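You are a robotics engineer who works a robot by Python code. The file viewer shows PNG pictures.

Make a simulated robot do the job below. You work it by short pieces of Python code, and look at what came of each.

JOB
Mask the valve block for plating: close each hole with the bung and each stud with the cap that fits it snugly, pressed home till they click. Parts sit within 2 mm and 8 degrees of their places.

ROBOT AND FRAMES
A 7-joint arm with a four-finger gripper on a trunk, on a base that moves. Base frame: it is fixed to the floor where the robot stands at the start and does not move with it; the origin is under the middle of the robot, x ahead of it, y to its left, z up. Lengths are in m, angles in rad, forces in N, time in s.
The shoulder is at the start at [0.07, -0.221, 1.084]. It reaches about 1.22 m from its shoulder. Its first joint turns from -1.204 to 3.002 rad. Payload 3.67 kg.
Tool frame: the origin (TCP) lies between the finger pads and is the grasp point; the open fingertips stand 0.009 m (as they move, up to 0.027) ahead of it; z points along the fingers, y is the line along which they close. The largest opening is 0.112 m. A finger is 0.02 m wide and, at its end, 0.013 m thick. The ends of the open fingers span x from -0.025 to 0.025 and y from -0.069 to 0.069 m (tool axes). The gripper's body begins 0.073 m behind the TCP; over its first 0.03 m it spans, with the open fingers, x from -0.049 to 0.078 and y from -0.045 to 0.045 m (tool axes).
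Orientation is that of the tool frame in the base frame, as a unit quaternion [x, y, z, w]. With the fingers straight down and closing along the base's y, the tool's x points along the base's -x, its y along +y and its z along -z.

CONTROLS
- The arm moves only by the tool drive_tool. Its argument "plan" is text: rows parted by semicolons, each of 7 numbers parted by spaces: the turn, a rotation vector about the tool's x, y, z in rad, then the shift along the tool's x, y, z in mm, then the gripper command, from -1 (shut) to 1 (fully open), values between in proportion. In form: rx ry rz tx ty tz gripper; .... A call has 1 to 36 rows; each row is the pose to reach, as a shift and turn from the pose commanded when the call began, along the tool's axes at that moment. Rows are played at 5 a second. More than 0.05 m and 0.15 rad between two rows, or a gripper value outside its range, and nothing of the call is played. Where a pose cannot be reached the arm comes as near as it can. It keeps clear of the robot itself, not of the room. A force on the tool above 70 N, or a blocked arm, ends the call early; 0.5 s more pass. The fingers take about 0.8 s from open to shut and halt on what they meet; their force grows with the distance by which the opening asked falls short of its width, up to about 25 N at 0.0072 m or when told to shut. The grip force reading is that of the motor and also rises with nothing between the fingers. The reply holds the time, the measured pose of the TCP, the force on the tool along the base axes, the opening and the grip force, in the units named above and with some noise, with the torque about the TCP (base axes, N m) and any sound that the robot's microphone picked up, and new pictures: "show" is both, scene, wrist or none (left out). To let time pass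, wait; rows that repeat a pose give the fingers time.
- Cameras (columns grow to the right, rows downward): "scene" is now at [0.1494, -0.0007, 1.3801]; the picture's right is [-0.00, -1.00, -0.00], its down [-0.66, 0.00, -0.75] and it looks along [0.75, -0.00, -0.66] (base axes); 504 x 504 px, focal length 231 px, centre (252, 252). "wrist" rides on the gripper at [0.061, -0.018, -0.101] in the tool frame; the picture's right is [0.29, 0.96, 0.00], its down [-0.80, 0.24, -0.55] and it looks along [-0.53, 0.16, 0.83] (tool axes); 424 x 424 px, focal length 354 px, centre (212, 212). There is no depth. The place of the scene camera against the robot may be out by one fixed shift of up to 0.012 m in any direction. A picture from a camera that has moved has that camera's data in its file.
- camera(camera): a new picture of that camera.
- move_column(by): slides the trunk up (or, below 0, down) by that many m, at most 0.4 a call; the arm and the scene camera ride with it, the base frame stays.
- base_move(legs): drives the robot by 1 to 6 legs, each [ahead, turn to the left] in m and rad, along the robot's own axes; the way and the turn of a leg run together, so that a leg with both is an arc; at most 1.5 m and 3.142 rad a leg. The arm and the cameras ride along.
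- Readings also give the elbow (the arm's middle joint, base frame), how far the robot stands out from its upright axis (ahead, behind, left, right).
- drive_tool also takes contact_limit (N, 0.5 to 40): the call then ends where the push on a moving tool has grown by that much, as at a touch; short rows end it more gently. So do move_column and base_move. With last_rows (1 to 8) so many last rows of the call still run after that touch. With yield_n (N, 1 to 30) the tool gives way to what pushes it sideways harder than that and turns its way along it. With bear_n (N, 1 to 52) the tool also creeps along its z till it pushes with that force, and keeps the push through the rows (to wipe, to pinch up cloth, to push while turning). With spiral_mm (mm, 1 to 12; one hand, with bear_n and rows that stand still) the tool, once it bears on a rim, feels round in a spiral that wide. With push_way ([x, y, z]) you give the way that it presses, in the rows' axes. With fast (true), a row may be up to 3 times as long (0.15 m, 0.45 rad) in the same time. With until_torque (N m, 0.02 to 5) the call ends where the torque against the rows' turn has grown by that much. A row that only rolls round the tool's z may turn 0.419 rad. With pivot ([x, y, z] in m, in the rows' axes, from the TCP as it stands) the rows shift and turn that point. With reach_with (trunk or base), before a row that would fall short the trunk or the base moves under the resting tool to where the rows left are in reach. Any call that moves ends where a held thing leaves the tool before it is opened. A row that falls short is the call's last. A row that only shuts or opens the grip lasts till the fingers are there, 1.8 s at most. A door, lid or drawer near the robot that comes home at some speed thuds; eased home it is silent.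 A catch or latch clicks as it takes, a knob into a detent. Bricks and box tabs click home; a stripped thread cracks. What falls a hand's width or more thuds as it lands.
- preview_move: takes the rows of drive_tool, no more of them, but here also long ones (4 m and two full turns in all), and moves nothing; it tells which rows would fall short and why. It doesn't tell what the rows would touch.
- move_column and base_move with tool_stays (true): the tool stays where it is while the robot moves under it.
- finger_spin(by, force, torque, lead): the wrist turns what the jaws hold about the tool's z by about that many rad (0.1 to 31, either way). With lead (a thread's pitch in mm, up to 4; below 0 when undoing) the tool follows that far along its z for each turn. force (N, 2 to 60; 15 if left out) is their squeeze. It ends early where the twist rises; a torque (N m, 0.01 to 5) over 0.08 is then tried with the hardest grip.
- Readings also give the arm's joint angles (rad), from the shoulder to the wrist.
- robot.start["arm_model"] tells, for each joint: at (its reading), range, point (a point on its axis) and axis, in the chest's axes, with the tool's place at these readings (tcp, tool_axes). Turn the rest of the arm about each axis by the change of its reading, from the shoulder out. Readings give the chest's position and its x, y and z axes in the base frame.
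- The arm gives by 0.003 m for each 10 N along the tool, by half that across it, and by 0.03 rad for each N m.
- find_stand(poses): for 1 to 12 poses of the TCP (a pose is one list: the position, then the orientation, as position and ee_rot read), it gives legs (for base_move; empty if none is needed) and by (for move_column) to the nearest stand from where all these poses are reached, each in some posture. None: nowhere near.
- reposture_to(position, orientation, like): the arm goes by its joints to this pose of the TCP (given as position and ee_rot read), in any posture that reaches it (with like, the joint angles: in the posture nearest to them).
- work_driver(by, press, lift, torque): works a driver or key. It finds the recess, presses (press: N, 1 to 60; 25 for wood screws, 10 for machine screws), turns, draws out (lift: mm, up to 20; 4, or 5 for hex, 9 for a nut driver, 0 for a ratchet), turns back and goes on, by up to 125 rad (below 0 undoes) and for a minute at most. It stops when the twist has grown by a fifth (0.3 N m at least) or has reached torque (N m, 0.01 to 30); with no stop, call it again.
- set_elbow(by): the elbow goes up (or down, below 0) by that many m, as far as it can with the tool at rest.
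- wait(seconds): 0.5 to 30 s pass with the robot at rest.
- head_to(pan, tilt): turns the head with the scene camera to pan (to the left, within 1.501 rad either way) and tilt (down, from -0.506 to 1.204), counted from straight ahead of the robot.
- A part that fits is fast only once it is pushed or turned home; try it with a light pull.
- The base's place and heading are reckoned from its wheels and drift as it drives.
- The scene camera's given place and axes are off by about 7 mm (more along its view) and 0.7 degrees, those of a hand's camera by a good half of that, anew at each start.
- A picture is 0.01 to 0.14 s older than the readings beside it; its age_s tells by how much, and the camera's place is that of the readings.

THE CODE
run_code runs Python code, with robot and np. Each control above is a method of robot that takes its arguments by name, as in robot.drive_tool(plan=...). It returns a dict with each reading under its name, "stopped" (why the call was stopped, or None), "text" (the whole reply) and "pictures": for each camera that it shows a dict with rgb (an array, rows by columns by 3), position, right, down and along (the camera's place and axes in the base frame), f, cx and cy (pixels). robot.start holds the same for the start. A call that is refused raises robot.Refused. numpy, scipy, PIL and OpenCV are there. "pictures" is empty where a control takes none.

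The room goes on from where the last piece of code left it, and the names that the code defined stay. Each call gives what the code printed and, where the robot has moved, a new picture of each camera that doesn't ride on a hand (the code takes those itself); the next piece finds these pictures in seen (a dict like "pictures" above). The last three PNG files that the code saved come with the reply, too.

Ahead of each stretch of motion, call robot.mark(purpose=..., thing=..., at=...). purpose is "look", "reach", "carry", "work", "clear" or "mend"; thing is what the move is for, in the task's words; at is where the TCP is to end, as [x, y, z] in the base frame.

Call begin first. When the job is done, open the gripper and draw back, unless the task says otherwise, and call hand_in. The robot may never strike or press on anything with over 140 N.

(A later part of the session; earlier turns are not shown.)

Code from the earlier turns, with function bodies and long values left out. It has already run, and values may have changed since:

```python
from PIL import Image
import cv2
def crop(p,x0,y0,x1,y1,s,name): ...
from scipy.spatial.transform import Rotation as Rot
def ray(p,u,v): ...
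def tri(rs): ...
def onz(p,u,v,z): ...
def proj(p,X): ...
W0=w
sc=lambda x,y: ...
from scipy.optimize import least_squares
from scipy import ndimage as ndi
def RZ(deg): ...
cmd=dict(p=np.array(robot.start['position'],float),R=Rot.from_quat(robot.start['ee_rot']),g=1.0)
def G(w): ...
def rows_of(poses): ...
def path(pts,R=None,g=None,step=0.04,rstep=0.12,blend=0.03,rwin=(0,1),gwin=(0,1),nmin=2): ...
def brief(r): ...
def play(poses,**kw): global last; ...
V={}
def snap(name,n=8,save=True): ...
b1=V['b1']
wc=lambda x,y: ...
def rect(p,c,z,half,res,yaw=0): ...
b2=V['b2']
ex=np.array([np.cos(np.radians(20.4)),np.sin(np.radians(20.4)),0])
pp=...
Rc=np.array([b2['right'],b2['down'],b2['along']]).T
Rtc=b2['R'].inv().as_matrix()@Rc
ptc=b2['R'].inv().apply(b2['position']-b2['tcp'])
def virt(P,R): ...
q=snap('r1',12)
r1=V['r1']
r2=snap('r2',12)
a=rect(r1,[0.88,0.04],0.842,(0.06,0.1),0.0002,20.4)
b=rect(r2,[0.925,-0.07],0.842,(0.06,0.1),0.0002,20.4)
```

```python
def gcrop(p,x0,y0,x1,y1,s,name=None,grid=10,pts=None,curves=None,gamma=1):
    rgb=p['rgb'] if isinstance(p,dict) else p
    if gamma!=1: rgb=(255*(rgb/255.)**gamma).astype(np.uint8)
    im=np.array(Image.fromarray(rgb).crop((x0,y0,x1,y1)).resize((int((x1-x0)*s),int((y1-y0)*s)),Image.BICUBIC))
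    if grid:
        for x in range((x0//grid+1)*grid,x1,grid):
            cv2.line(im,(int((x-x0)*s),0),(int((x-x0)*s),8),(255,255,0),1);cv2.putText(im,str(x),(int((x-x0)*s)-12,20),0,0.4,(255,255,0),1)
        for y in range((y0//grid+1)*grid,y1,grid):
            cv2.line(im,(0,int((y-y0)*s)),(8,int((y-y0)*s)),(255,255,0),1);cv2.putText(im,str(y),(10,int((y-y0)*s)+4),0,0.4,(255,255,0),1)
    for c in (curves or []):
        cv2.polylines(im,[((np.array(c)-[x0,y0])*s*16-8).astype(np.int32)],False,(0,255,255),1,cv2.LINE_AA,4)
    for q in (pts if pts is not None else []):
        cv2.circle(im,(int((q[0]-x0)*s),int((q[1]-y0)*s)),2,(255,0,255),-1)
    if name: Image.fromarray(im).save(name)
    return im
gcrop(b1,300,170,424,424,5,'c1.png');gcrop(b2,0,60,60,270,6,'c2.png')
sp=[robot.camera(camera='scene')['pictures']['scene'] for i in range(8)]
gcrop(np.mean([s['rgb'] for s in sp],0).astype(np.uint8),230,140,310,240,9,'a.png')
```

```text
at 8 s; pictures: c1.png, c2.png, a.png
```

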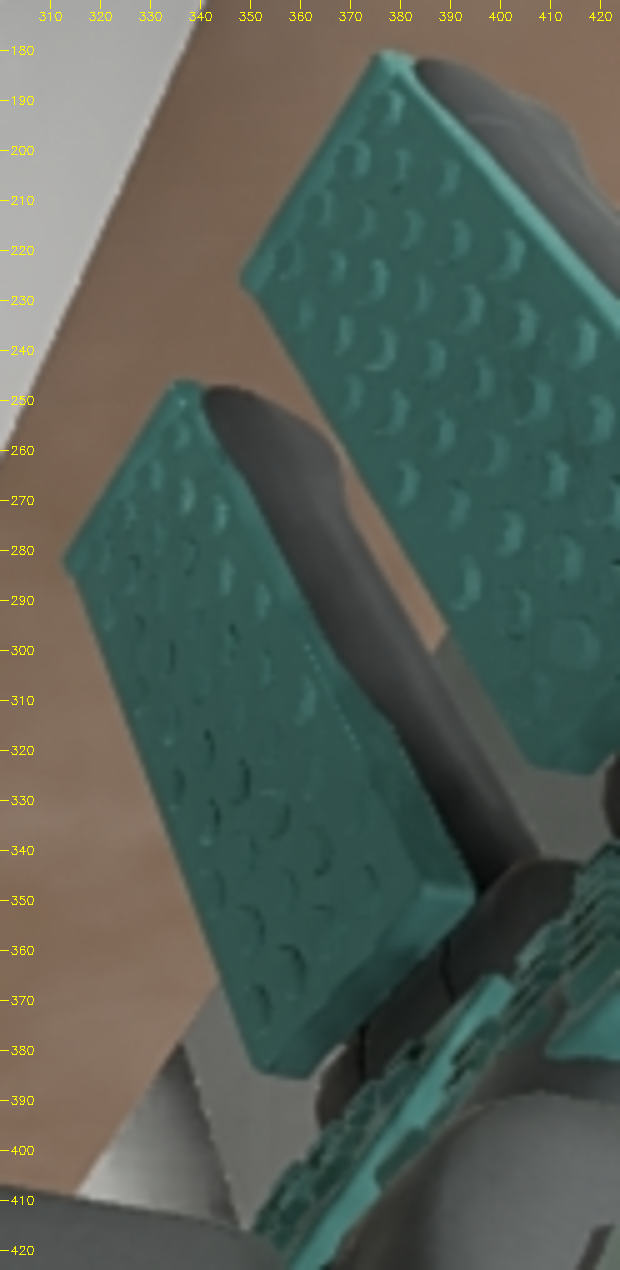

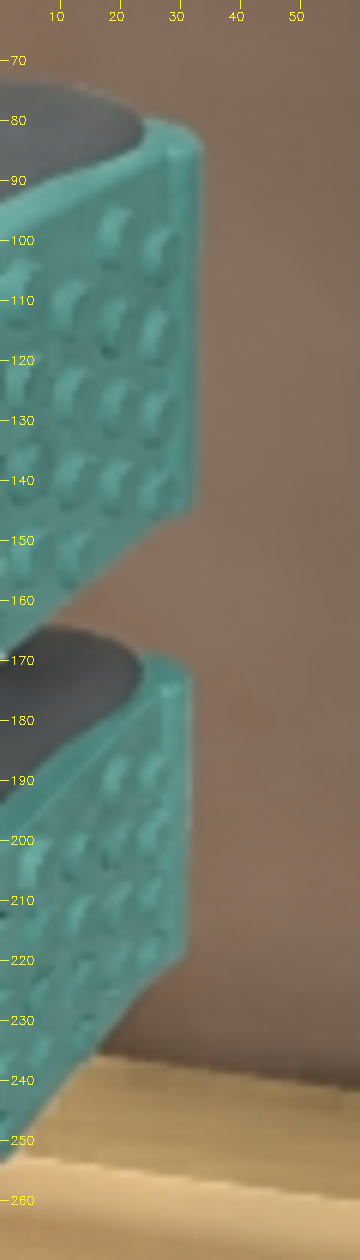

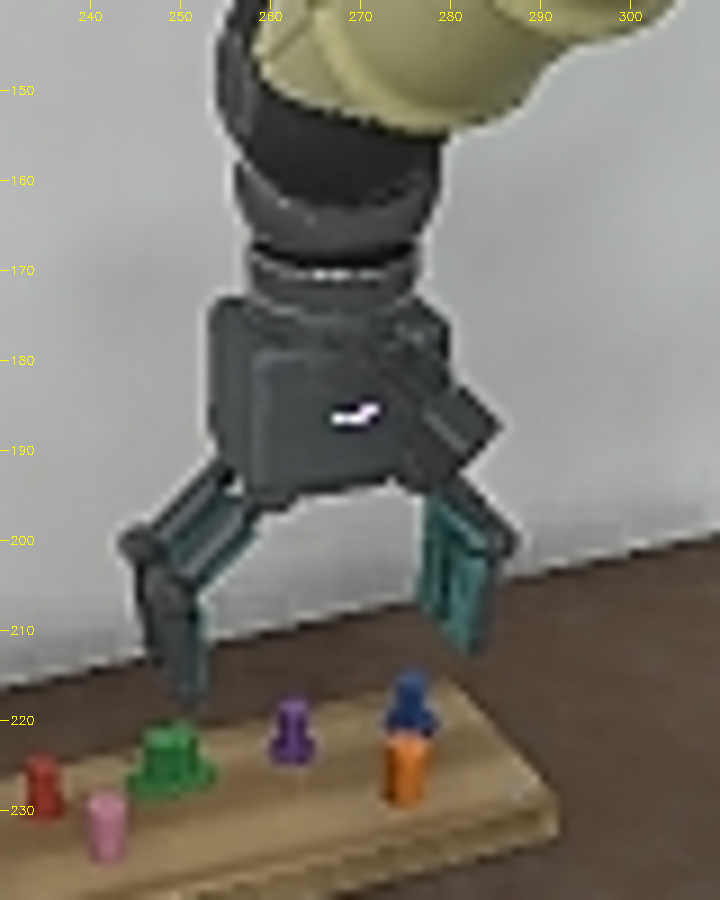

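```python
Ms=[];ps_=[]
for k,q in V.items():
    Rc=np.array([q['right'],q['down'],q['along']]).T
    Ms.append(q['R'].inv().as_matrix()@Rc);ps_.append(q['R'].inv().apply(q['position']-q['tcp']));print(k,ps_[-1],Ms[-1].ravel())
Rtc=Rot.from_matrix(np.array(Ms)).mean().as_matrix();ptc=np.mean(ps_,0)
def toolcam(Rt=None,pt=None):
    Rt=Rtc if Rt is None else Rt;pt=ptc if pt is None else pt
    return dict(position=pt,right=Rt[:,0],down=Rt[:,1],along=Rt[:,2],f=354.5,cx=212,cy=212)
tc=toolcam()
Rr=[(375.5,181),(348,225),(334,247),(312.5,282)];Ll=[(33.5,85),(32.5,145),(31.8,174),(31,218)]
for s,L in [(1,Rr),(-1,Ll)]:
    for a in L:
        o,d=ray(tc,*a);print(o+d*(s*0.056-o[1])/d[1], o+d*(0.009-o[2])/d[2])
def res(x):
    c=toolcam(Rot.from_rotvec(x[3:6]).as_matrix()@Rtc,ptc+x[:3]);xs=[x[6],x[7],-x[7],-x[6]]
    e=[proj(c,[xx,s*x[8],0.009])-a for s,L in [(1,Rr),(-1,Ll)] for xx,a in zip(xs,L)]
    return np.r_[np.ravel(e)/0.6,x[:3]/0.003,x[3:6]/0.005,(x[8]-0.056)/0.0005]
o=least_squares(res,[0,0,0,0,0,0,.025,.005,.056],x_scale=0.001);print(o.x,o.fun)
```

```text
b1 [ 0.0618 -0.0197 -0.099 ] [ 0.2891 -0.7964 -0.5311  0.9572  0.2392  0.1625 -0.0024 -0.5554  0.8315]
b2 [ 0.0609 -0.0186 -0.099 ] [ 0.288  -0.7966 -0.5316  0.9576  0.2409  0.1577  0.0025 -0.5545  0.8322]
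r1 [ 0.0609 -0.0196 -0.0987] [ 0.2887 -0.7968 -0.5308  0.9574  0.2387  0.1624 -0.0027 -0.555   0.8318]
r2 [ 0.0605 -0.0191 -0.1016] [ 0.2869 -0.7982 -0.5297  0.9579  0.2387  0.1594 -0.0008 -0.5531  0.8331]
[0.0185 0.056  0.0144] [0.0205 0.0525 0.009 ]
[-0.002   0.056   0.0142] [0.0009 0.0526 0.009 ]
[-0.0137  0.056   0.0142] [-0.0103  0.0525  0.009 ]
[-0.0342  0.056   0.0138] [-0.0302  0.0528  0.009 ]
[ 0.0258 -0.056  -0.0065] [ 0.0199 -0.0621  0.009 ]
[ 0.0087 -0.056  -0.0063] [ 0.0001 -0.062   0.009 ]
[-0.0009 -0.056  -0.0064] [-0.011  -0.0621  0.009 ]
[-0.0174 -0.056  -0.0063] [-0.0302 -0.062   0.009 ]
[ 0.0035  0.005   0.0024 -0.0022  0.0013  0.0035  0.0246  0.0054  0.056 ] [-0.206   0.5423 -0.162   0.2627  0.2748  0.1258  0.0383 -0.6605  0.0117
 -0.0188 -0.113  -0.8818  0.1757 -0.6328  0.1496  1.2693  1.1592  1.6587
  0.796  -0.4428  0.2513  0.6944  0.0994]
at 8 s; pictures: none, as the robot has not moved
```

```python
PN=np.array([0.061,-0.0183,-0.1008])
CAL=dict(p=ptc+o.x[:3],r=o.x[3:6].copy())
def toolpose(q):
    Rc=np.array([q['right'],q['down'],q['along']]).T
    R=Rot.from_matrix(Rc@Rtc.T);return q['position']-R.apply(PN),R
def cal(q,C=None):
    C=C or CAL;P,R=toolpose(q);M=R.as_matrix()@Rot.from_rotvec(C['r']).as_matrix()@Rtc
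    d=dict(q);d.update(position=P+R.apply(C['p']),right=M[:,0],down=M[:,1],along=M[:,2]);return d
for k,q in V.items():
    P,R=toolpose(q);print(k,P-q['cmd']['p'],q['tcp']-P,np.degrees((R*q['cmd']['R'].inv()).as_rotvec()))
TH=np.linspace(0,2*np.pi,48,endpoint=False);DIR=np.c_[np.cos(TH),np.sin(TH)]
AN=np.linspace(0,2*np.pi,73)
def circ(c,z,r): return np.c_[c[0]+r*np.cos(AN),c[1]+r*np.sin(AN),np.full(len(AN),z)]
def stad(c,z,r,hl,yaw):
    a=circ(c,z,r);e=np.array([-np.sin(yaw),np.cos(yaw),0]);s=np.sign((a-[c[0],c[1],z])@e);return a+np.outer(s,e)*hl
def hull(uv): 
    h=cv2.convexHull(uv.astype(np.float32))[:,0].astype(float);return np.vstack([h,h[:1]])
def edges(q,uv,rng=2.5,n=60,chroma=True):
    h=hull(uv);L=np.r_[0,np.cumsum(np.linalg.norm(np.diff(h,axis=0),axis=1))];s=np.linspace(0,L[-1],n,endpoint=False)
    f=lambda s:np.c_[np.interp(s%L[-1],L,h[:,0]),np.interp(s%L[-1],L,h[:,1])]
    P=f(s);T=f(s+1)-f(s-1);N=np.c_[T[:,1],-T[:,0]];N/=np.linalg.norm(N,axis=1)[:,None]
    return edgesearch(q,P,N,rng)
def edgesearch(q,P,N,rng=2.5,thr=10):
    t=np.arange(-rng,rng+.01,0.1);X=P[:,None]+t[None,:,None]*N[:,None]
    I=np.stack([ndi.map_coordinates(ndi.gaussian_filter(q['F'][...,c],0.5),[X[...,1]-.5,X[...,0]-.5],order=3,mode='nearest') for c in range(3)],-1)
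    g=np.linalg.norm(np.gradient(I,axis=1),axis=2)*10;k=g.argmax(1)
    ok=(k>1)&(k<len(t)-2)&(g.max(1)>thr)&(P.min(1)>3)&(P.max(1)<421)
    return X[np.arange(len(P)),k][ok]
def sdist(E,uv):
    h=hull(uv);T=np.diff(h,axis=0);l=np.linalg.norm(T,axis=1);N=np.c_[T[:,1],-T[:,0]]/l[:,None]
    return (np.einsum('ijk,jk->ij',E[:,None]-h[None,:-1],N)).max(1)
def hull(uv):
    i=cv2.convexHull(uv.astype(np.float32),returnPoints=False)[:,0];h=uv[i];return np.vstack([h,h[:1]])
c1,c2,cb1,cb2=cal(r1),cal(r2),cal(b1),cal(b2)
print('green top',tri([ray(c1,*wc(262,475)),ray(c2,*wc(639,540))]))
print('speck',tri([ray(c1,*wc(203,281)),ray(c2,*wc(588,347))]))
print('yellow top',tri([ray(c1,*wc(794,400)),ray(cb2,*wc(203,783))]))
print('white top',tri([ray(c1,*wc(745,557)),ray(cb2,*wc(224,869))]))
print('screw',tri([ray(c1,*wc(900,296)),ray(cb2,*wc(311,686)),ray(cb1,*wc(167,819))]))
print('corner',tri([ray(c1,*wc(987,245)),ray(cb2,*wc(365,654)),ray(cb1,*wc(216,792))]))
cW=cal(W0)
print('screw2',tri([ray(c2,*wc(55,80)),ray(cW,475/2,575/2)]))
print('orange',tri([ray(c2,*wc(268,247)),ray(cW,546/2,612/2)]))
print('blue',tri([ray(c2,*wc(119,438)),ray(cW,507/2,658/2)]))
```

```text
b1 [ 0.0003 -0.0006  0.0001] [0.0004 0.0013 0.0017] [-0.0345  0.2048  0.2308]
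b2 [ 0.0009  0.0002 -0.0008] [-0.0004  0.0005  0.0018] [-0.0942  0.2589  0.2753]
r1 [-0.0009  0.      0.0006] [-0.0004  0.001   0.0021] [ 0.0101 -0.1023  0.2419]
r2 [-0.0021  0.0007 -0.0001] [-0.0007  0.0008 -0.0007] [ 0.1682  0.1124 -0.0156]
green top (array([ 0.9212, -0.0034,  0.8606]), [np.float64(0.000302962303435046), np.float64(0.00030296230343527223)])
speck (array([ 0.896 , -0.0356,  0.8361]), [np.float64(0.00014265459270161574), np.float64(0.00014265459270134423)])
yellow top (array([0.8376, 0.0872, 0.8639]), [np.float64(0.00025386375269057616), np.float64(0.0002538637526906728)])
white top (array([0.877 , 0.1087, 0.8622]), [np.float64(0.0005272425993634735), np.float64(0.0005272425993633324)])
screw (array([0.8096, 0.1044, 0.8383]), [np.float64(0.00037763729142673735), np.float64(0.0005075935520989155), np.float64(0.00021591242405646875)])
corner (array([0.7903, 0.1132, 0.8367]), [np.float64(0.0005052454554819478), np.float64(0.0003689063385271777), np.float64(0.00013813914749338633)])
screw2 (array([ 0.9096, -0.1577,  0.84  ]), [np.float64(0.000182149471954646), np.float64(0.0001821494719547956)])
orange (array([ 0.9056, -0.1073,  0.8657]), [np.float64(0.00011537832908193041), np.float64(0.00011537832908202205)])
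blue (array([ 0.9617, -0.116 ,  0.865 ]), [np.float64(5.980574297175565e-06), np.float64(5.9805742971133154e-06)])
at 8 s; pictures: none, as the robot has not moved
```

```python
M=dict(zr=0.8365,hf=0.0025,hb=0.025,rh=0.006,hc=0.0275,zb=0.858,hs=0.02,byaw=np.radians(20.4),gyaw=np.radians(21),
  r_white=.015,r_red=.01,r_purple=.0115,r_blue=.013,r_green=.011,l_green=.011,r_yellow=.0073,r_pink=.0085,r_orange=.0095,r_h1=.006,r_h2=.009,r_slot=.007,l_slot=.011,r_s1=.004,r_s2=.006,bw=0.045,bl=0.075,gl=0.011,gw=0.006)
def setxy(n,v): M['x_'+n],M['y_'+n]=v[0],v[1]
for n,c,a,z in [('white',c1,(727,508),.839),('red',c1,(511,469),.839),('green',c1,(283,429),.839),('purple',c2,(401,442),.839),('blue',c2,(154,392),.839),('yellow',c1,(794,400),.864),('pink',c1,(485,358),.864),('orange',c2,(268,247),.864),
   ('h1',cb1,(697,389),.858),('h2',cb1,(447,339),.858),('slot',cb1,(251,491),.858),('s1',cb1,(551,608),.878),('s2',cb1,(128,314),.878)]: setxy(n,onz(c,*wc(*a),z))
setxy('block',np.mean([onz(cb1,*wc(*a),0.858) for a in [(710,648),(65,546),(26,116),(868,292)]],0))
def rrect(c,z,w,l,r,yaw):
    e1=np.array([np.cos(yaw),np.sin(yaw),0]);e2=np.array([-e1[1],e1[0],0]);A=AN+1e-3
    return np.array([c[0],c[1],z])+np.outer(r*np.cos(A)+np.sign(np.cos(A))*(w-r),e1)+np.outer(r*np.sin(A)+np.sign(np.sin(A))*(l-r),e2)
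def shape(n,M):
    c=(M['x_'+n],M['y_'+n]);r=M.get('r_'+n);zr=M['zr'];zb=M['zb']
    if n in('white','red','purple','blue'): return np.vstack([circ(c,zr+.0003,r),circ(c,zr+M['hf'],r),circ(c,zr+M['hb']-.0006,M['rh']),circ(c,zr+M['hb'],M['rh']-.0006)])
    if n=='green': return np.vstack([stad(c,zr+.0003,r,M['l_green'],M['gyaw']),stad(c,zr+M['hf'],r,M['l_green'],M['gyaw']),rrect(c,zr+M['hb']-.0003,M['gw'],M['gl'],.004,M['gyaw'])])
    if n in('yellow','pink','orange'): return np.vstack([circ(c,zr,r),circ(c,zr+M['hc']-.001,r),circ(c,zr+M['hc'],r-.001)])
    if n in('h1','h2'): return circ(c,zb,r)
    if n=='slot': return stad(c,zb,r,M['l_slot'],M['byaw'])
    if n in('s1','s2'): return np.vstack([circ(c,zb,r),circ(c,zb+M['hs']-.001,r),circ(c,zb+M['hs'],r-.001)])
    if n=='block': return rrect(c,zb,M['bw'],M['bl'],.0001,M['byaw'])
def overlay(k,names,name,box=(0,0,424,424),s=2.4,E=None):
    c=cal(V[k]);return gcrop(c,*box,s,name,grid=20,curves=[hull(proj(c,shape(n,M))) for n in names],pts=E)
OBS={'b1':['h1','h2','slot','s1','s2','block'],'b2':['h1','h2','slot','s1','s2','block','yellow','white'],'r1':['white','red','green','yellow','pink'],'r2':['green','purple','blue','orange','pink']}
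CAL0={k:v.copy() for k,v in CAL.items()};M0=dict(M)
def bundle(iters=(4,2.5,2),psig=(0.0007,0.0005,0.001)):
    global EE
    keys=list(M)
    for rng in iters:
        EE={(k,n):edges(V[k],proj(cal(V[k]),shape(n,M)),rng,n=120 if n=='block' else 60) for k in OBS for n in OBS[k]}
        def f(x):
            m=dict(zip(keys,x[6:]));C=dict(p=x[:3],r=x[3:6]);cs={k:cal(V[k],C) for k in OBS}
            e=[sdist(E,proj(cs[k],shape(n,m)))/0.6 for (k,n),E in EE.items() if len(E)]
            e=np.concatenate(e);e=np.sign(e)*np.sqrt(np.log1p(e*e))
            return np.r_[e,(x[:3]-CAL0['p'])/psig*2,x[3:6]/0.005*2,[(m[k]-M0[k])/(0.1 if 'yaw' in k else 0.005) for k in keys]]
        o=least_squares(f,np.r_[CAL['p'],CAL['r'],[M[k] for k in keys]],x_scale=0.001,max_nfev=12)
        CAL.update(p=o.x[:3],r=o.x[3:6]);M.update(zip(keys,o.x[6:]))
    print(CAL,np.sqrt(np.mean(o.fun**2)));print({k:round(float(np.degrees(v) if 'yaw' in k else v*1000),2) for k,v in M.items()})
import time;t=time.time();bundle();print(time.time()-t)
overlay('b1',OBS['b1'],'o1.png',(0,30,380,290),2.8);overlay('b2',OBS['b2'],'o2.png');overlay('r2',OBS['r2'],'o3.png',(0,30,424,290),2.6);
```

```text
{'p': array([ 0.0644, -0.0142, -0.0971]), 'r': array([0.0018, 0.0063, 0.0046])} 0.5293710426005451
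{'zr': 837.03, 'hf': 1.04, 'hb': 25.15, 'rh': 5.82, 'hc': 26.17, 'zb': 858.43, 'hs': 19.37, 'byaw': 20.06, 'gyaw': 20.85, 'r_white': 14.85, 'r_red': 9.82, 'r_purple': 11.52, 'r_blue': 13.03, 'r_green': 10.63, 'l_green': 11.51, 'r_yellow': 7.57, 'r_pink': 8.54, 'r_orange': 9.62, 'r_h1': 5.99, 'r_h2': 9.06, 'r_slot': 7.04, 'l_slot': 11.04, 'r_s1': 4.04, 'r_s2': 5.88, 'bw': 45.19, 'bl': 75.38, 'gl': 10.3, 'gw': 5.05, 'x_white': 876.92, 'y_white': 108.19, 'x_red': 898.29, 'y_red': 51.65, 'x_green': 920.68, 'y_green': -4.18, 'x_purple': 942.36, 'y_purple': -60.51, 'x_blue': 963.98, 'y_blue': -117.04, 'x_yellow': 837.21, 'y_yellow': 86.68, 'x_pink': 865.99, 'y_pink': 23.85, 'x_orange': 906.83, 'y_orange': -108.36, 'x_h1': 593.77, 'y_h1': 143.95, 'x_h2': 611.02, 'y_h2': 96.77, 'x_slot': 662.72, 'y_slot': 78.19, 'x_s1': 642.37, 'y_s1': 140.38, 'x_s2': 627.21, 'y_s2': 46.97, 'x_block': 629.95, 'y_block': 103.64}
9.078978776931763
at 8 s; pictures: o1.png, o2.png, o3.png
```

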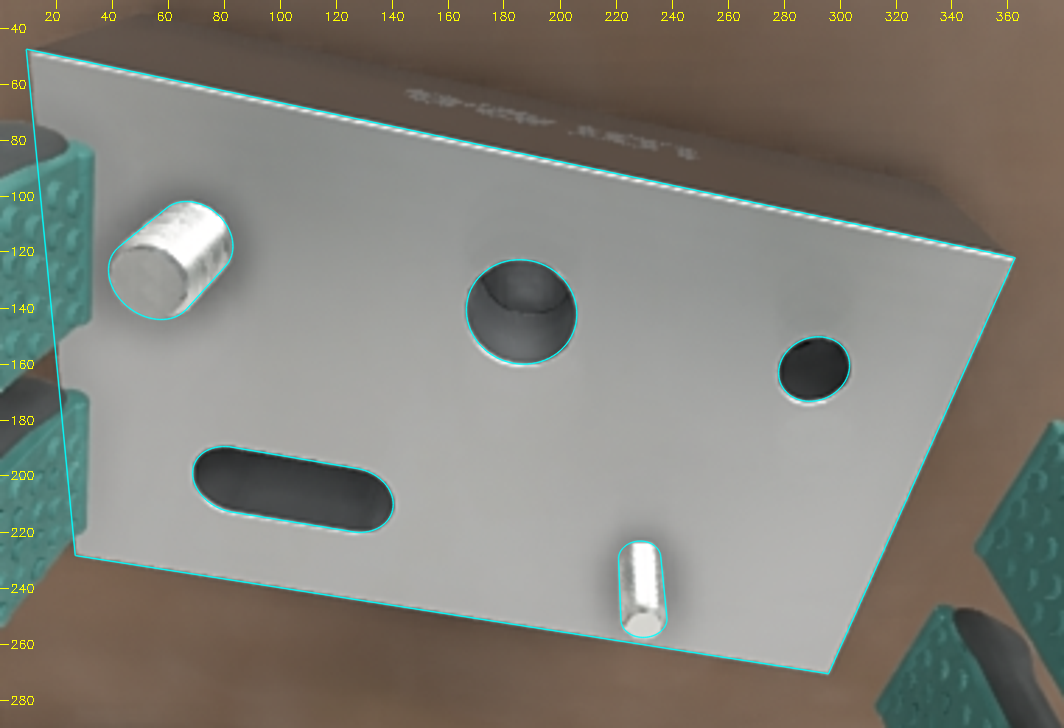

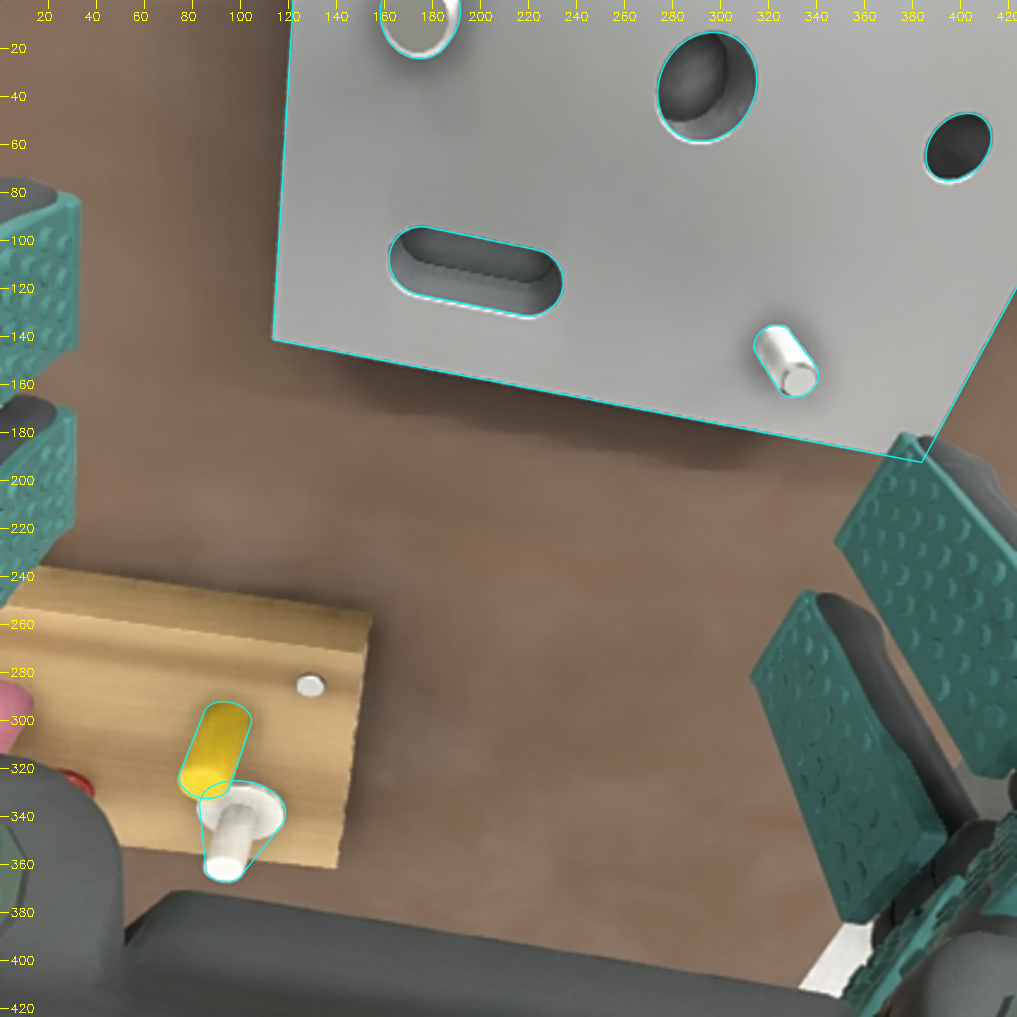

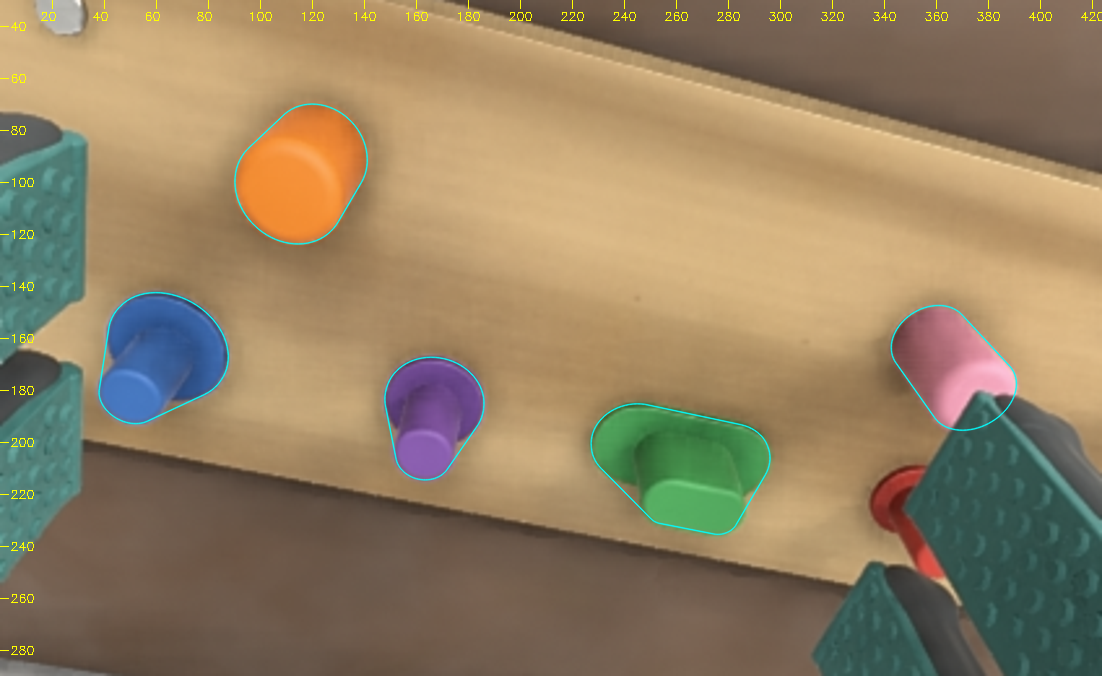

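```python
def XY(n): return np.array([M['x_'+n],M['y_'+n]])
def P3(n,z): return np.r_[XY(n),z]
def state(q):
    P,R=toolpose(q);print('TCP',P,'err mm',((P-cmd['p'])*1000).round(2),'rot err',np.degrees((R*cmd['R'].inv()).as_rotvec()).round(2));return P,R
robot.mark(purpose='reach',thing='orange cap',at=P3('orange',0.872).tolist())
r=play(path([P3('orange',0.897)],RZ(20),G(0.036),step=0.015))
q=snap('o1');state(q)
overlay('o1',['orange','blue','purple'],'o1.png');
```

```text
t 9.3 pos [0.9074, -0.1078, 0.8974] rot [ 0.36  0.05 20.28] F [0.6, -1.0, 0.1] T [0.01, 0.01, 0.02] w 0.0355 gf 0.1 stop None {}
TCP [ 0.9072 -0.1074  0.8962] err mm [ 0.4   0.96 -0.83] rot err [0.27 0.24 0.18]
at 9 s; pictures: scene, o1.png
```

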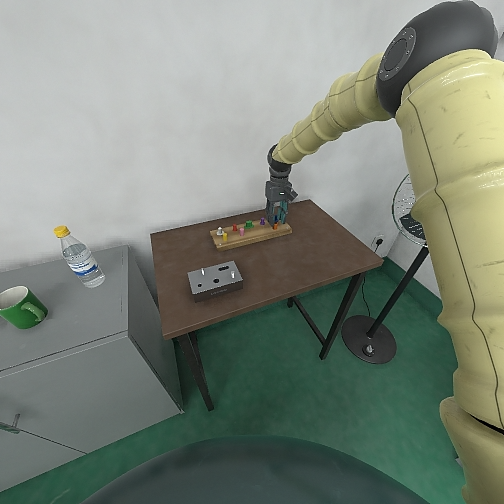

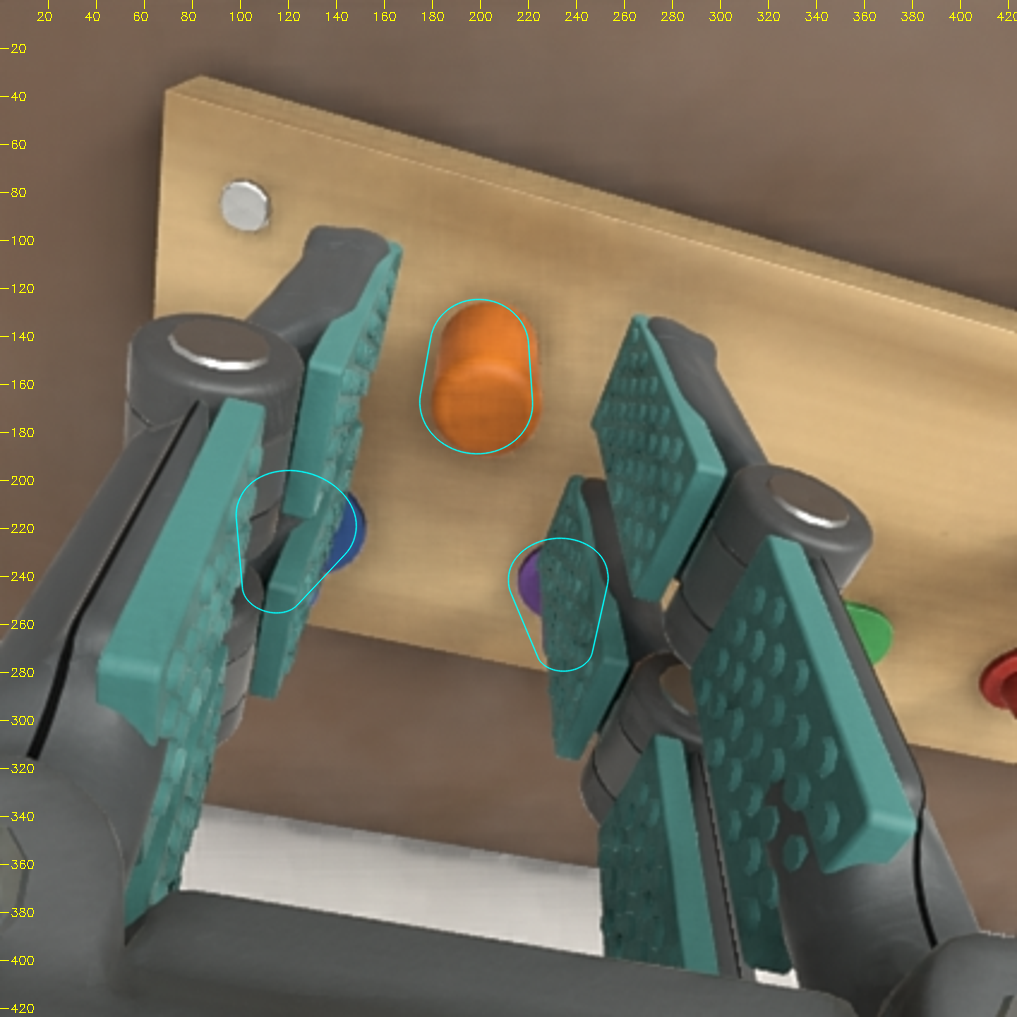

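```python
def cal(q,C=None,off=None):
    C=C or CAL;P,R=toolpose(q);off=q.get('off',np.zeros(6)) if off is None else off
    P=P+off[:3];R=Rot.from_rotvec(off[3:])*R
    Mx=R.as_matrix()@Rot.from_rotvec(C['r']).as_matrix()@Rtc
    d=dict(q);d.update(position=P+R.apply(C['p']),right=Mx[:,0],down=Mx[:,1],along=Mx[:,2],P=P,Rt=R);return d
def locate(k,names,iters=(7,4,2),init=None,sig=(.003,.003,.001,.002,.002,.004),mask=None):
    q=V[k];off=np.zeros(6) if init is None else np.array(init,float)
    for rng in iters:
        E={n:edges(q,proj(cal(q,off=off),shape(n,M)),rng,n=160 if n=='block' else 60) for n in names}
        if mask is not None: E={n:e[mask[np.clip(e[:,1].astype(int),0,423),np.clip(e[:,0].astype(int),0,423)]] for n,e in E.items()}
        def f(x):
            c=cal(q,off=x);e=np.concatenate([sdist(E[n],proj(c,shape(n,M))) for n in names if len(E[n])])/(0.3*rng)
            return np.r_[np.sign(e)*np.sqrt(np.log1p(e*e)),x/sig*1.5]
        off=least_squares(f,off,x_scale=0.001).x
    q['off']=off;q['E']=np.vstack(list(E.values()));c=cal(q)
    print(k,'offset mm',(off[:3]*1000).round(2),'deg',np.degrees(off[3:]).round(2),'true TCP',c['P'],{n:len(e) for n,e in E.items()});return c
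c=locate('o1',['orange'])
print('cap centre in tool',c['Rt'].inv().apply(P3('orange',0.85)-c['P'])*1000)
overlay('o1',['orange','blue','purple','green','red'],'o1.png');
tc=toolcam(Rot.from_rotvec(CAL['r']).as_matrix()@Rtc,CAL['p'])
cur=[proj(tc,[[a,s*0.01775,0.0255],[b,s*0.01775,0.0255],[b,s*0.01775,-0.015],[a,s*0.01775,-0.015],[a,s*0.01775,0.0255]]) for s in(1,-1) for a,b in[(.0246,.0054),(-.0054,-.0246)]]
gcrop(q,90,85,320,330,4,'c1.png',curves=cur);
```

```text
o1 offset mm [ 0.26 -1.93  0.93] deg [-0.01 -0.   -0.  ] true TCP [ 0.9075 -0.1093  0.8971] {'orange': 59}
cap centre in tool [ 0.1756  0.8752 47.1085]
at 9 s; pictures: o1.png, c1.png
```

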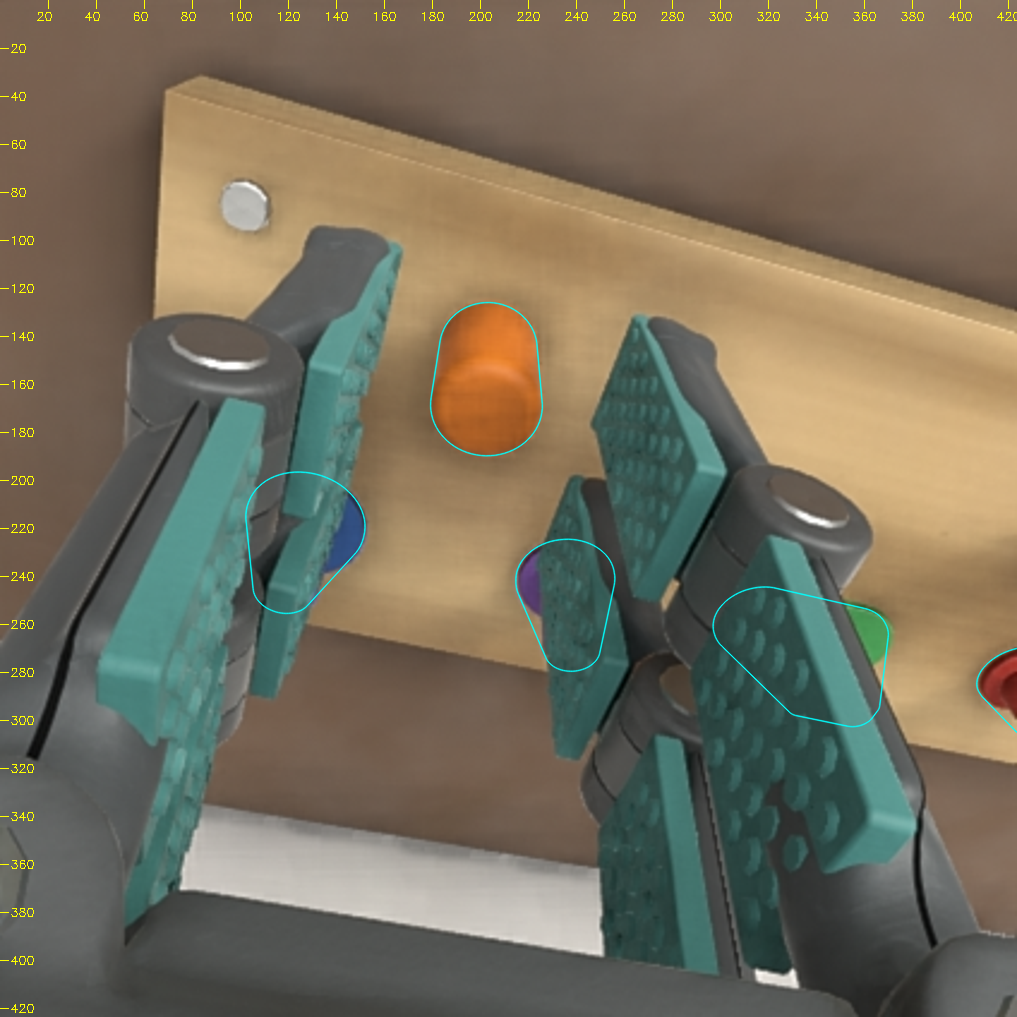

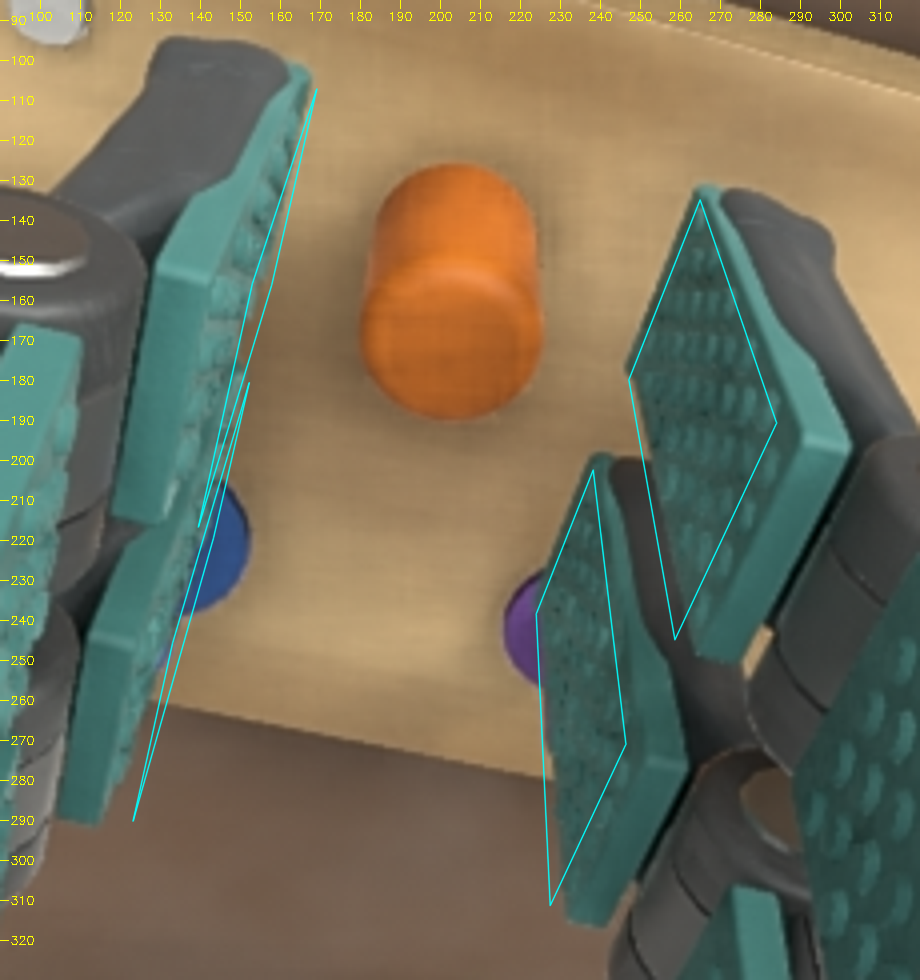

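```python
Rr2=[(264.5,132),(246.3,177),(237.5,199),None];Ll2=[(167.5,104),None,(150.5,178),None]
def res(x):
    c=toolcam(Rot.from_rotvec(x[3:6]).as_matrix()@Rtc,x[:3]);xs=[x[6],x[7],-x[7],-x[6]]
    e=[proj(c,[xx,s*x[8],0.009])-a for s,L in [(1,Rr),(-1,Ll)] for xx,a in zip(xs,L)]
    e+=[proj(c,[xx,s*x[9],x[10]])-a for s,L in [(1,Rr2),(-1,Ll2)] for xx,a in zip(xs,L) if a]
    return np.r_[np.ravel(e)/0.6,(x[:3]-PN)/0.004,(x[3:6]-CAL['r'])/0.003,(x[8]-0.056)/0.0005]
oo=least_squares(res,np.r_[CAL['p'],CAL['r'],.025,.005,.056,.018,.025],x_scale=0.001);print(oo.x*1000,oo.fun)
```

```text
[ 64.0474 -13.6562 -97.5932   1.0844   5.8211   5.4957  24.6158   5.4259
  56.0585  18.0413  26.6056] [-0.6628  0.0202 -0.3448  0.1249  0.2323  0.1751  0.1665 -0.2356 -0.1622
 -0.0241 -0.2492 -0.918   0.0577 -0.6599  0.057   1.401  -0.5193  0.1656
  0.538  -0.0969  0.4521  0.8978  0.0097  0.1985  0.7909 -0.9026  0.7619
  1.1609  0.8017 -0.2368 -0.1632  0.2833  0.1171]
at 9 s; pictures: none, as the robot has not moved
```

```python
FX=oo.x[6:].copy()
def fingres(C):
    x=np.r_[C['p'],C['r'],FX];c=toolcam(Rot.from_rotvec(x[3:6]).as_matrix()@Rtc,x[:3]);xs=[x[6],x[7],-x[7],-x[6]]
    e=[proj(c,[xx,s*x[8],0.009])-a for s,L in [(1,Rr),(-1,Ll)] for xx,a in zip(xs,L)]
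    e+=[proj(c,[xx,s*x[9],x[10]])-a for s,L in [(1,Rr2),(-1,Ll2)] for xx,a in zip(xs,L) if a]
    return np.ravel(e)/0.3
def bundle(iters=(3,2)):
    keys=list(M);vs=list(OBS);nk=len(keys);sg=np.array([.0008,.0008,.0008,.0012,.0012,.0015])
    for rng in iters:
        EE={(k,n):edges(V[k],proj(cal(V[k]),shape(n,M)),rng,n=120 if n=='block' else 60) for k in OBS for n in OBS[k]}
        def f(x):
            m=dict(zip(keys,x[6:6+nk]));C=dict(p=x[:3],r=x[3:6]);offs=x[6+nk:].reshape(-1,6);cs={k:cal(V[k],C,o_) for k,o_ in zip(vs,offs)}
            e=np.concatenate([sdist(E,proj(cs[k],shape(n,m)))/0.6 for (k,n),E in EE.items() if len(E)]);e=np.sign(e)*np.sqrt(np.log1p(e*e))
            return np.r_[e,fingres(C),x[3:6]/0.005*2,(offs/sg*2).ravel(),[(m[k]-M0[k])/(0.1 if 'yaw' in k else 0.0003 if k=='hf' else 0.005) for k in keys]]
        o=least_squares(f,np.r_[CAL['p'],CAL['r'],[M[k] for k in keys],np.ravel([V[k].get('off',np.zeros(6)) for k in vs])],x_scale=0.001,max_nfev=12)
        CAL.update(p=o.x[:3],r=o.x[3:6]);M.update(zip(keys,o.x[6:6+nk]))
        for k,o_ in zip(vs,o.x[6+nk:].reshape(-1,6)):V[k]['off']=o_
    print(CAL,np.sqrt(np.mean(o.fun**2)));print({k:round(float(np.degrees(v) if 'yaw' in k else v*1000),2) for k,v in M.items()})
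    for k in vs:print(k,(V[k]['off']*1000).round(2))
OBS['o1']=['orange'];bundle()
c=cal(V['o1']);print(c['P'],cmd['p'],'cap centre in tool',c['Rt'].inv().apply(P3('orange',0.85)-c['P'])*1000)
```

```text
{'p': array([ 0.0644, -0.0137, -0.0974]), 'r': array([0.0008, 0.003 , 0.0052])} 0.5181463374237352
{'zr': 838.29, 'hf': 2.17, 'hb': 25.16, 'rh': 5.83, 'hc': 26.4, 'zb': 858.74, 'hs': 19.36, 'byaw': 20.03, 'gyaw': 20.03, 'r_white': 14.7, 'r_red': 9.7, 'r_purple': 11.33, 'r_blue': 12.79, 'r_green': 10.28, 'l_green': 11.58, 'r_yellow': 7.54, 'r_pink': 8.5, 'r_orange': 9.42, 'r_h1': 5.99, 'r_h2': 9.06, 'r_slot': 7.06, 'l_slot': 11.06, 'r_s1': 4.05, 'r_s2': 5.89, 'bw': 45.33, 'bl': 75.44, 'gl': 10.32, 'gw': 5.37, 'x_white': 877.28, 'y_white': 108.66, 'x_red': 898.67, 'y_red': 52.36, 'x_green': 920.38, 'y_green': -3.5, 'x_purple': 941.63, 'y_purple': -59.4, 'x_blue': 963.02, 'y_blue': -115.44, 'x_yellow': 837.66, 'y_yellow': 87.27, 'x_pink': 866.19, 'y_pink': 24.57, 'x_orange': 906.32, 'y_orange': -106.8, 'x_h1': 594.23, 'y_h1': 144.69, 'x_h2': 611.47, 'y_h2': 97.45, 'x_slot': 663.23, 'y_slot': 78.84, 'x_s1': 642.89, 'y_s1': 141.12, 'x_s2': 627.58, 'y_s2': 47.59, 'x_block': 630.4, 'y_block': 104.37}
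b1 [-0.05 -0.06  0.03 -0.44 -0.25  0.19]
b2 [ 0.08 -0.07 -0.1   0.24  0.32 -0.15]
r1 [ 0.09  0.07  0.47 -0.03  0.06 -0.06]
r2 [-0.22  0.7  -0.66  0.16 -0.   -0.06]
o1 [ 0.11 -0.65  0.24 -0.12 -0.01  0.  ]
[ 0.9073 -0.1081  0.8964] [ 0.9068 -0.1084  0.897 ] cap centre in tool [ 0.4073  1.2522 46.4186]
at 9 s; pictures: none, as the robot has not moved
```

```python
tgt=np.r_[cmd['p'][:2]+XY('orange')-c['P'][:2],0.8735]
robot.mark(purpose='reach',thing='orange cap',at=tgt.tolist())
ps=path([tgt],g=G(0.032),step=0.008)
ps+=[(tgt,cmd['R'],G(0.022)),(tgt,cmd['R'],-1)]
r=play(ps);print(r['text'])
q=snap('o2');state(q)
overlay('o2',['orange','green','red'],'o1.png');
```

```text
t 11.7 pos [0.905, -0.1076, 0.8749] rot [ 0.17  0.32 20.15] F [-0.2, -0.6, 0.2] T [-0.03, 0.01, -0.01] w 0.0156 gf 24.6 stop None {}
time: 11.7
position: [0.905, -0.1076, 0.8749]
ee_rot: [-0.175, 0.985, 0.001, -0.003]
wrist_force: [-0.2, -0.6, 0.2]
mean force: [0.35, -0.25, -0.05]
torque: [-0.03, 0.01, -0.01]
width: 0.0156
grasp_force: 24.6
joint angles: [2.182, 0.026, 0.276, 1.292, -0.298, -0.935, -0.03]
elbow: [0.5157, -0.2246, 1.3526]
joints allow a turn about the tool's z of: [2.618, -3.316]
trunk travel left (down, up): [-0.532, 0.308]
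robot x, y, heading: [-0.0003, 0.0019, -0.0]
stands out: [0.97, 0.28, 0.3, 0.3]
chest position: [0.0006, -0.001, 1.0845]
chest axes: [[1.0, 0.0, -0.0002], [0.0, 1.0, 0.0003], [0.0002, -0.0003, 1.0]]
head pan, tilt: [-0.002, 0.723]
TCP [ 0.9042 -0.1066  0.8746] err mm [-1.66  0.49  1.1 ] rot err [-0.06  0.29  0.13]
at 12 s; pictures: scene, o2.png, o1.png
```

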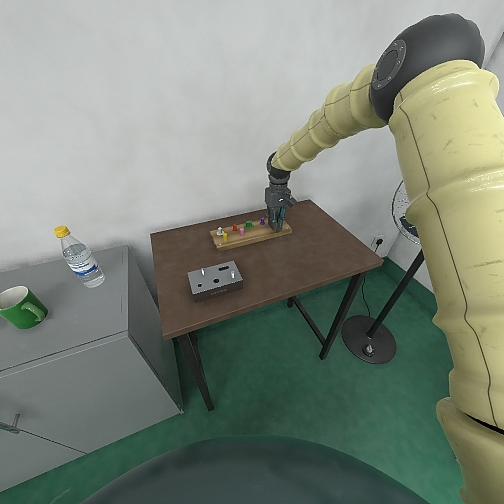

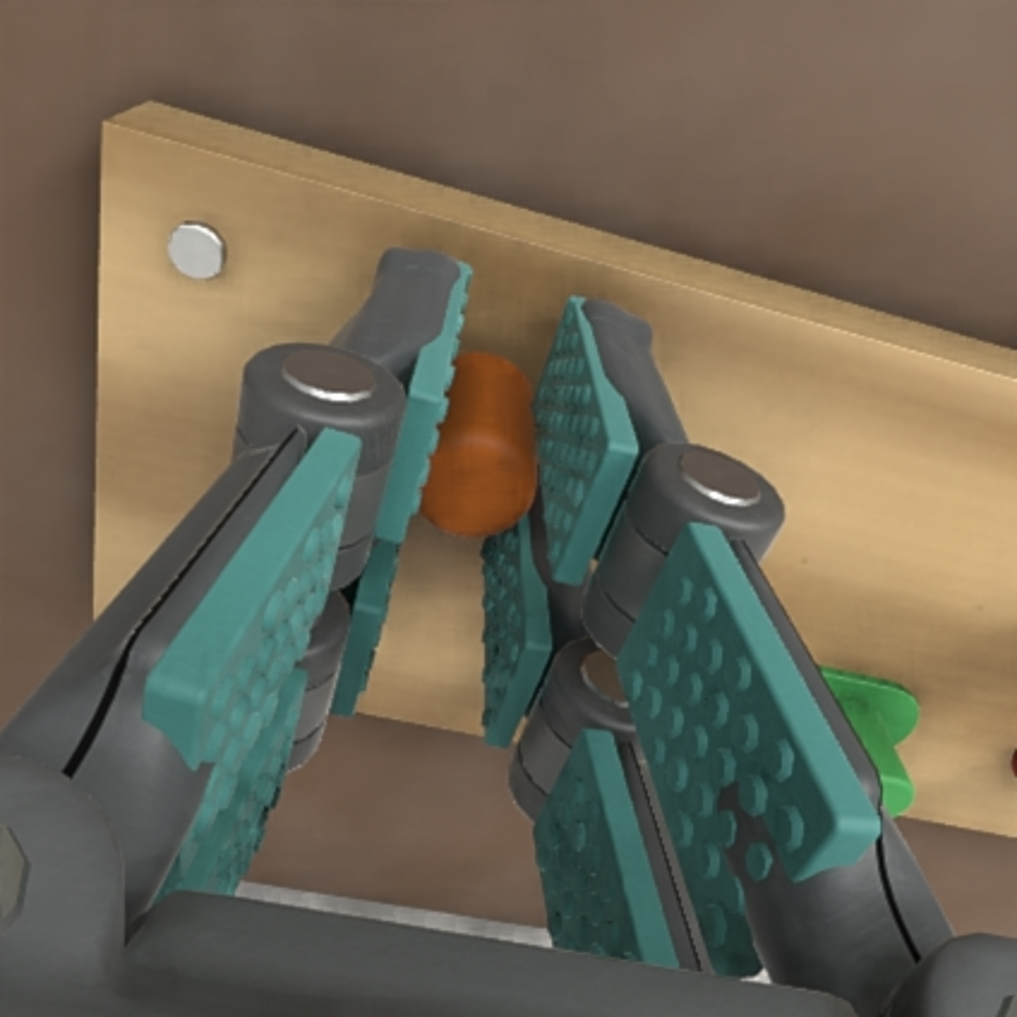

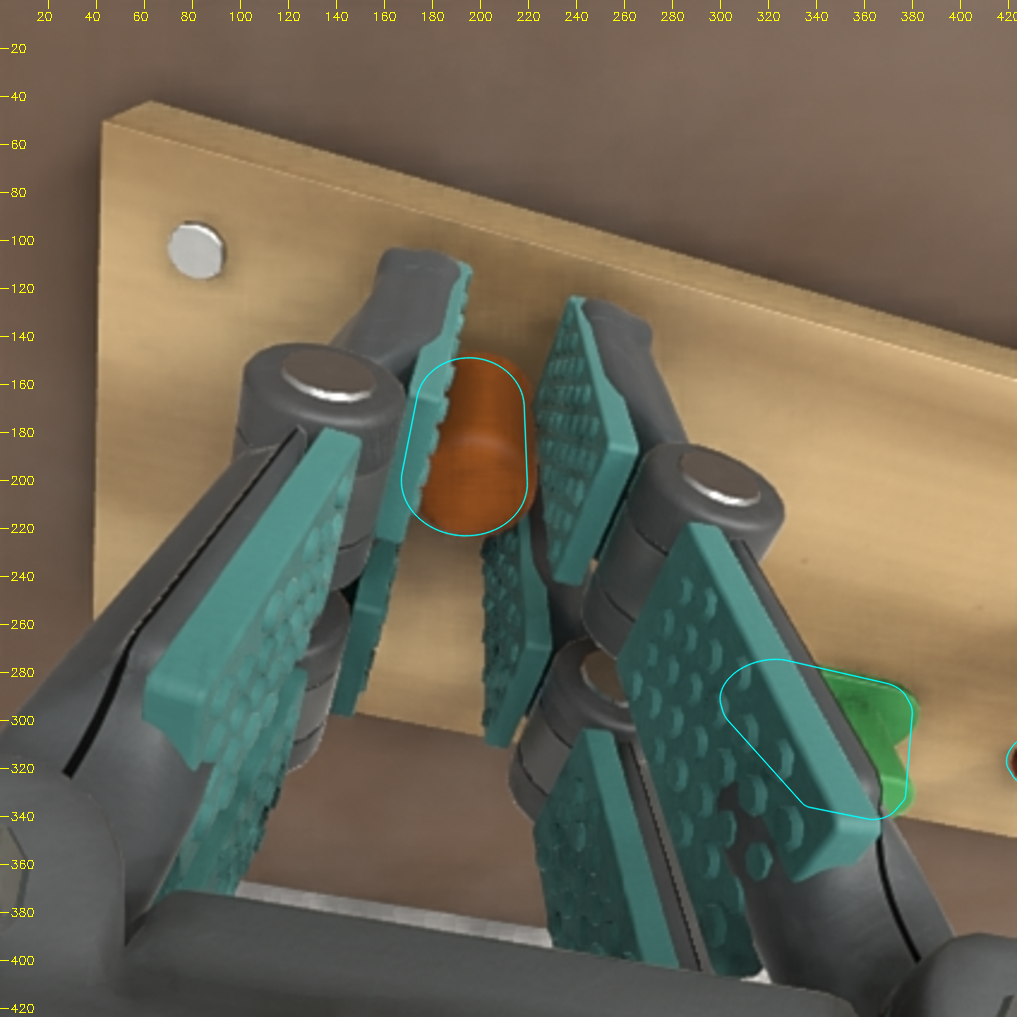

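```python
def carry(dest,R=None,g=None,zt=0.935,step=0.04,**kw):
    a=cmd['p'];dest=np.array(dest,float)
    return play(path([[a[0],a[1],zt],[dest[0],dest[1],zt],dest],R,g,step=step,blend=0.025,**kw))
robot.mark(purpose='carry',thing='orange cap',at=P3('s2',0.895).tolist())
r=carry(P3('s2',0.922),zt=0.938)
q=snap('o3');state(q)
c=locate('o3',['h1','h2','block'],iters=(5,3,2))
overlay('o3',['h1','h2','s1','s2','slot','block'],'o1.png');
```

```text
t 14.6 pos [0.6266, 0.05, 0.9257] rot [-0.02 -0.11 20.04] F [1.3, 0.2, 11.7] T [-0.07, -0.17, -0.01] w 0.0156 gf 24.3 stop None {}
TCP [0.6264 0.0485 0.926 ] err mm [-1.21  0.91  4.03] rot err [-0.13 -0.24  0.18]
o3 offset mm [-0.61  0.62 -0.64] deg [-0.02  0.04 -0.07] true TCP [0.6258 0.0491 0.9254] {'h1': 60, 'h2': 46, 'block': 100}
at 15 s; pictures: scene, o3.png, o1.png
```

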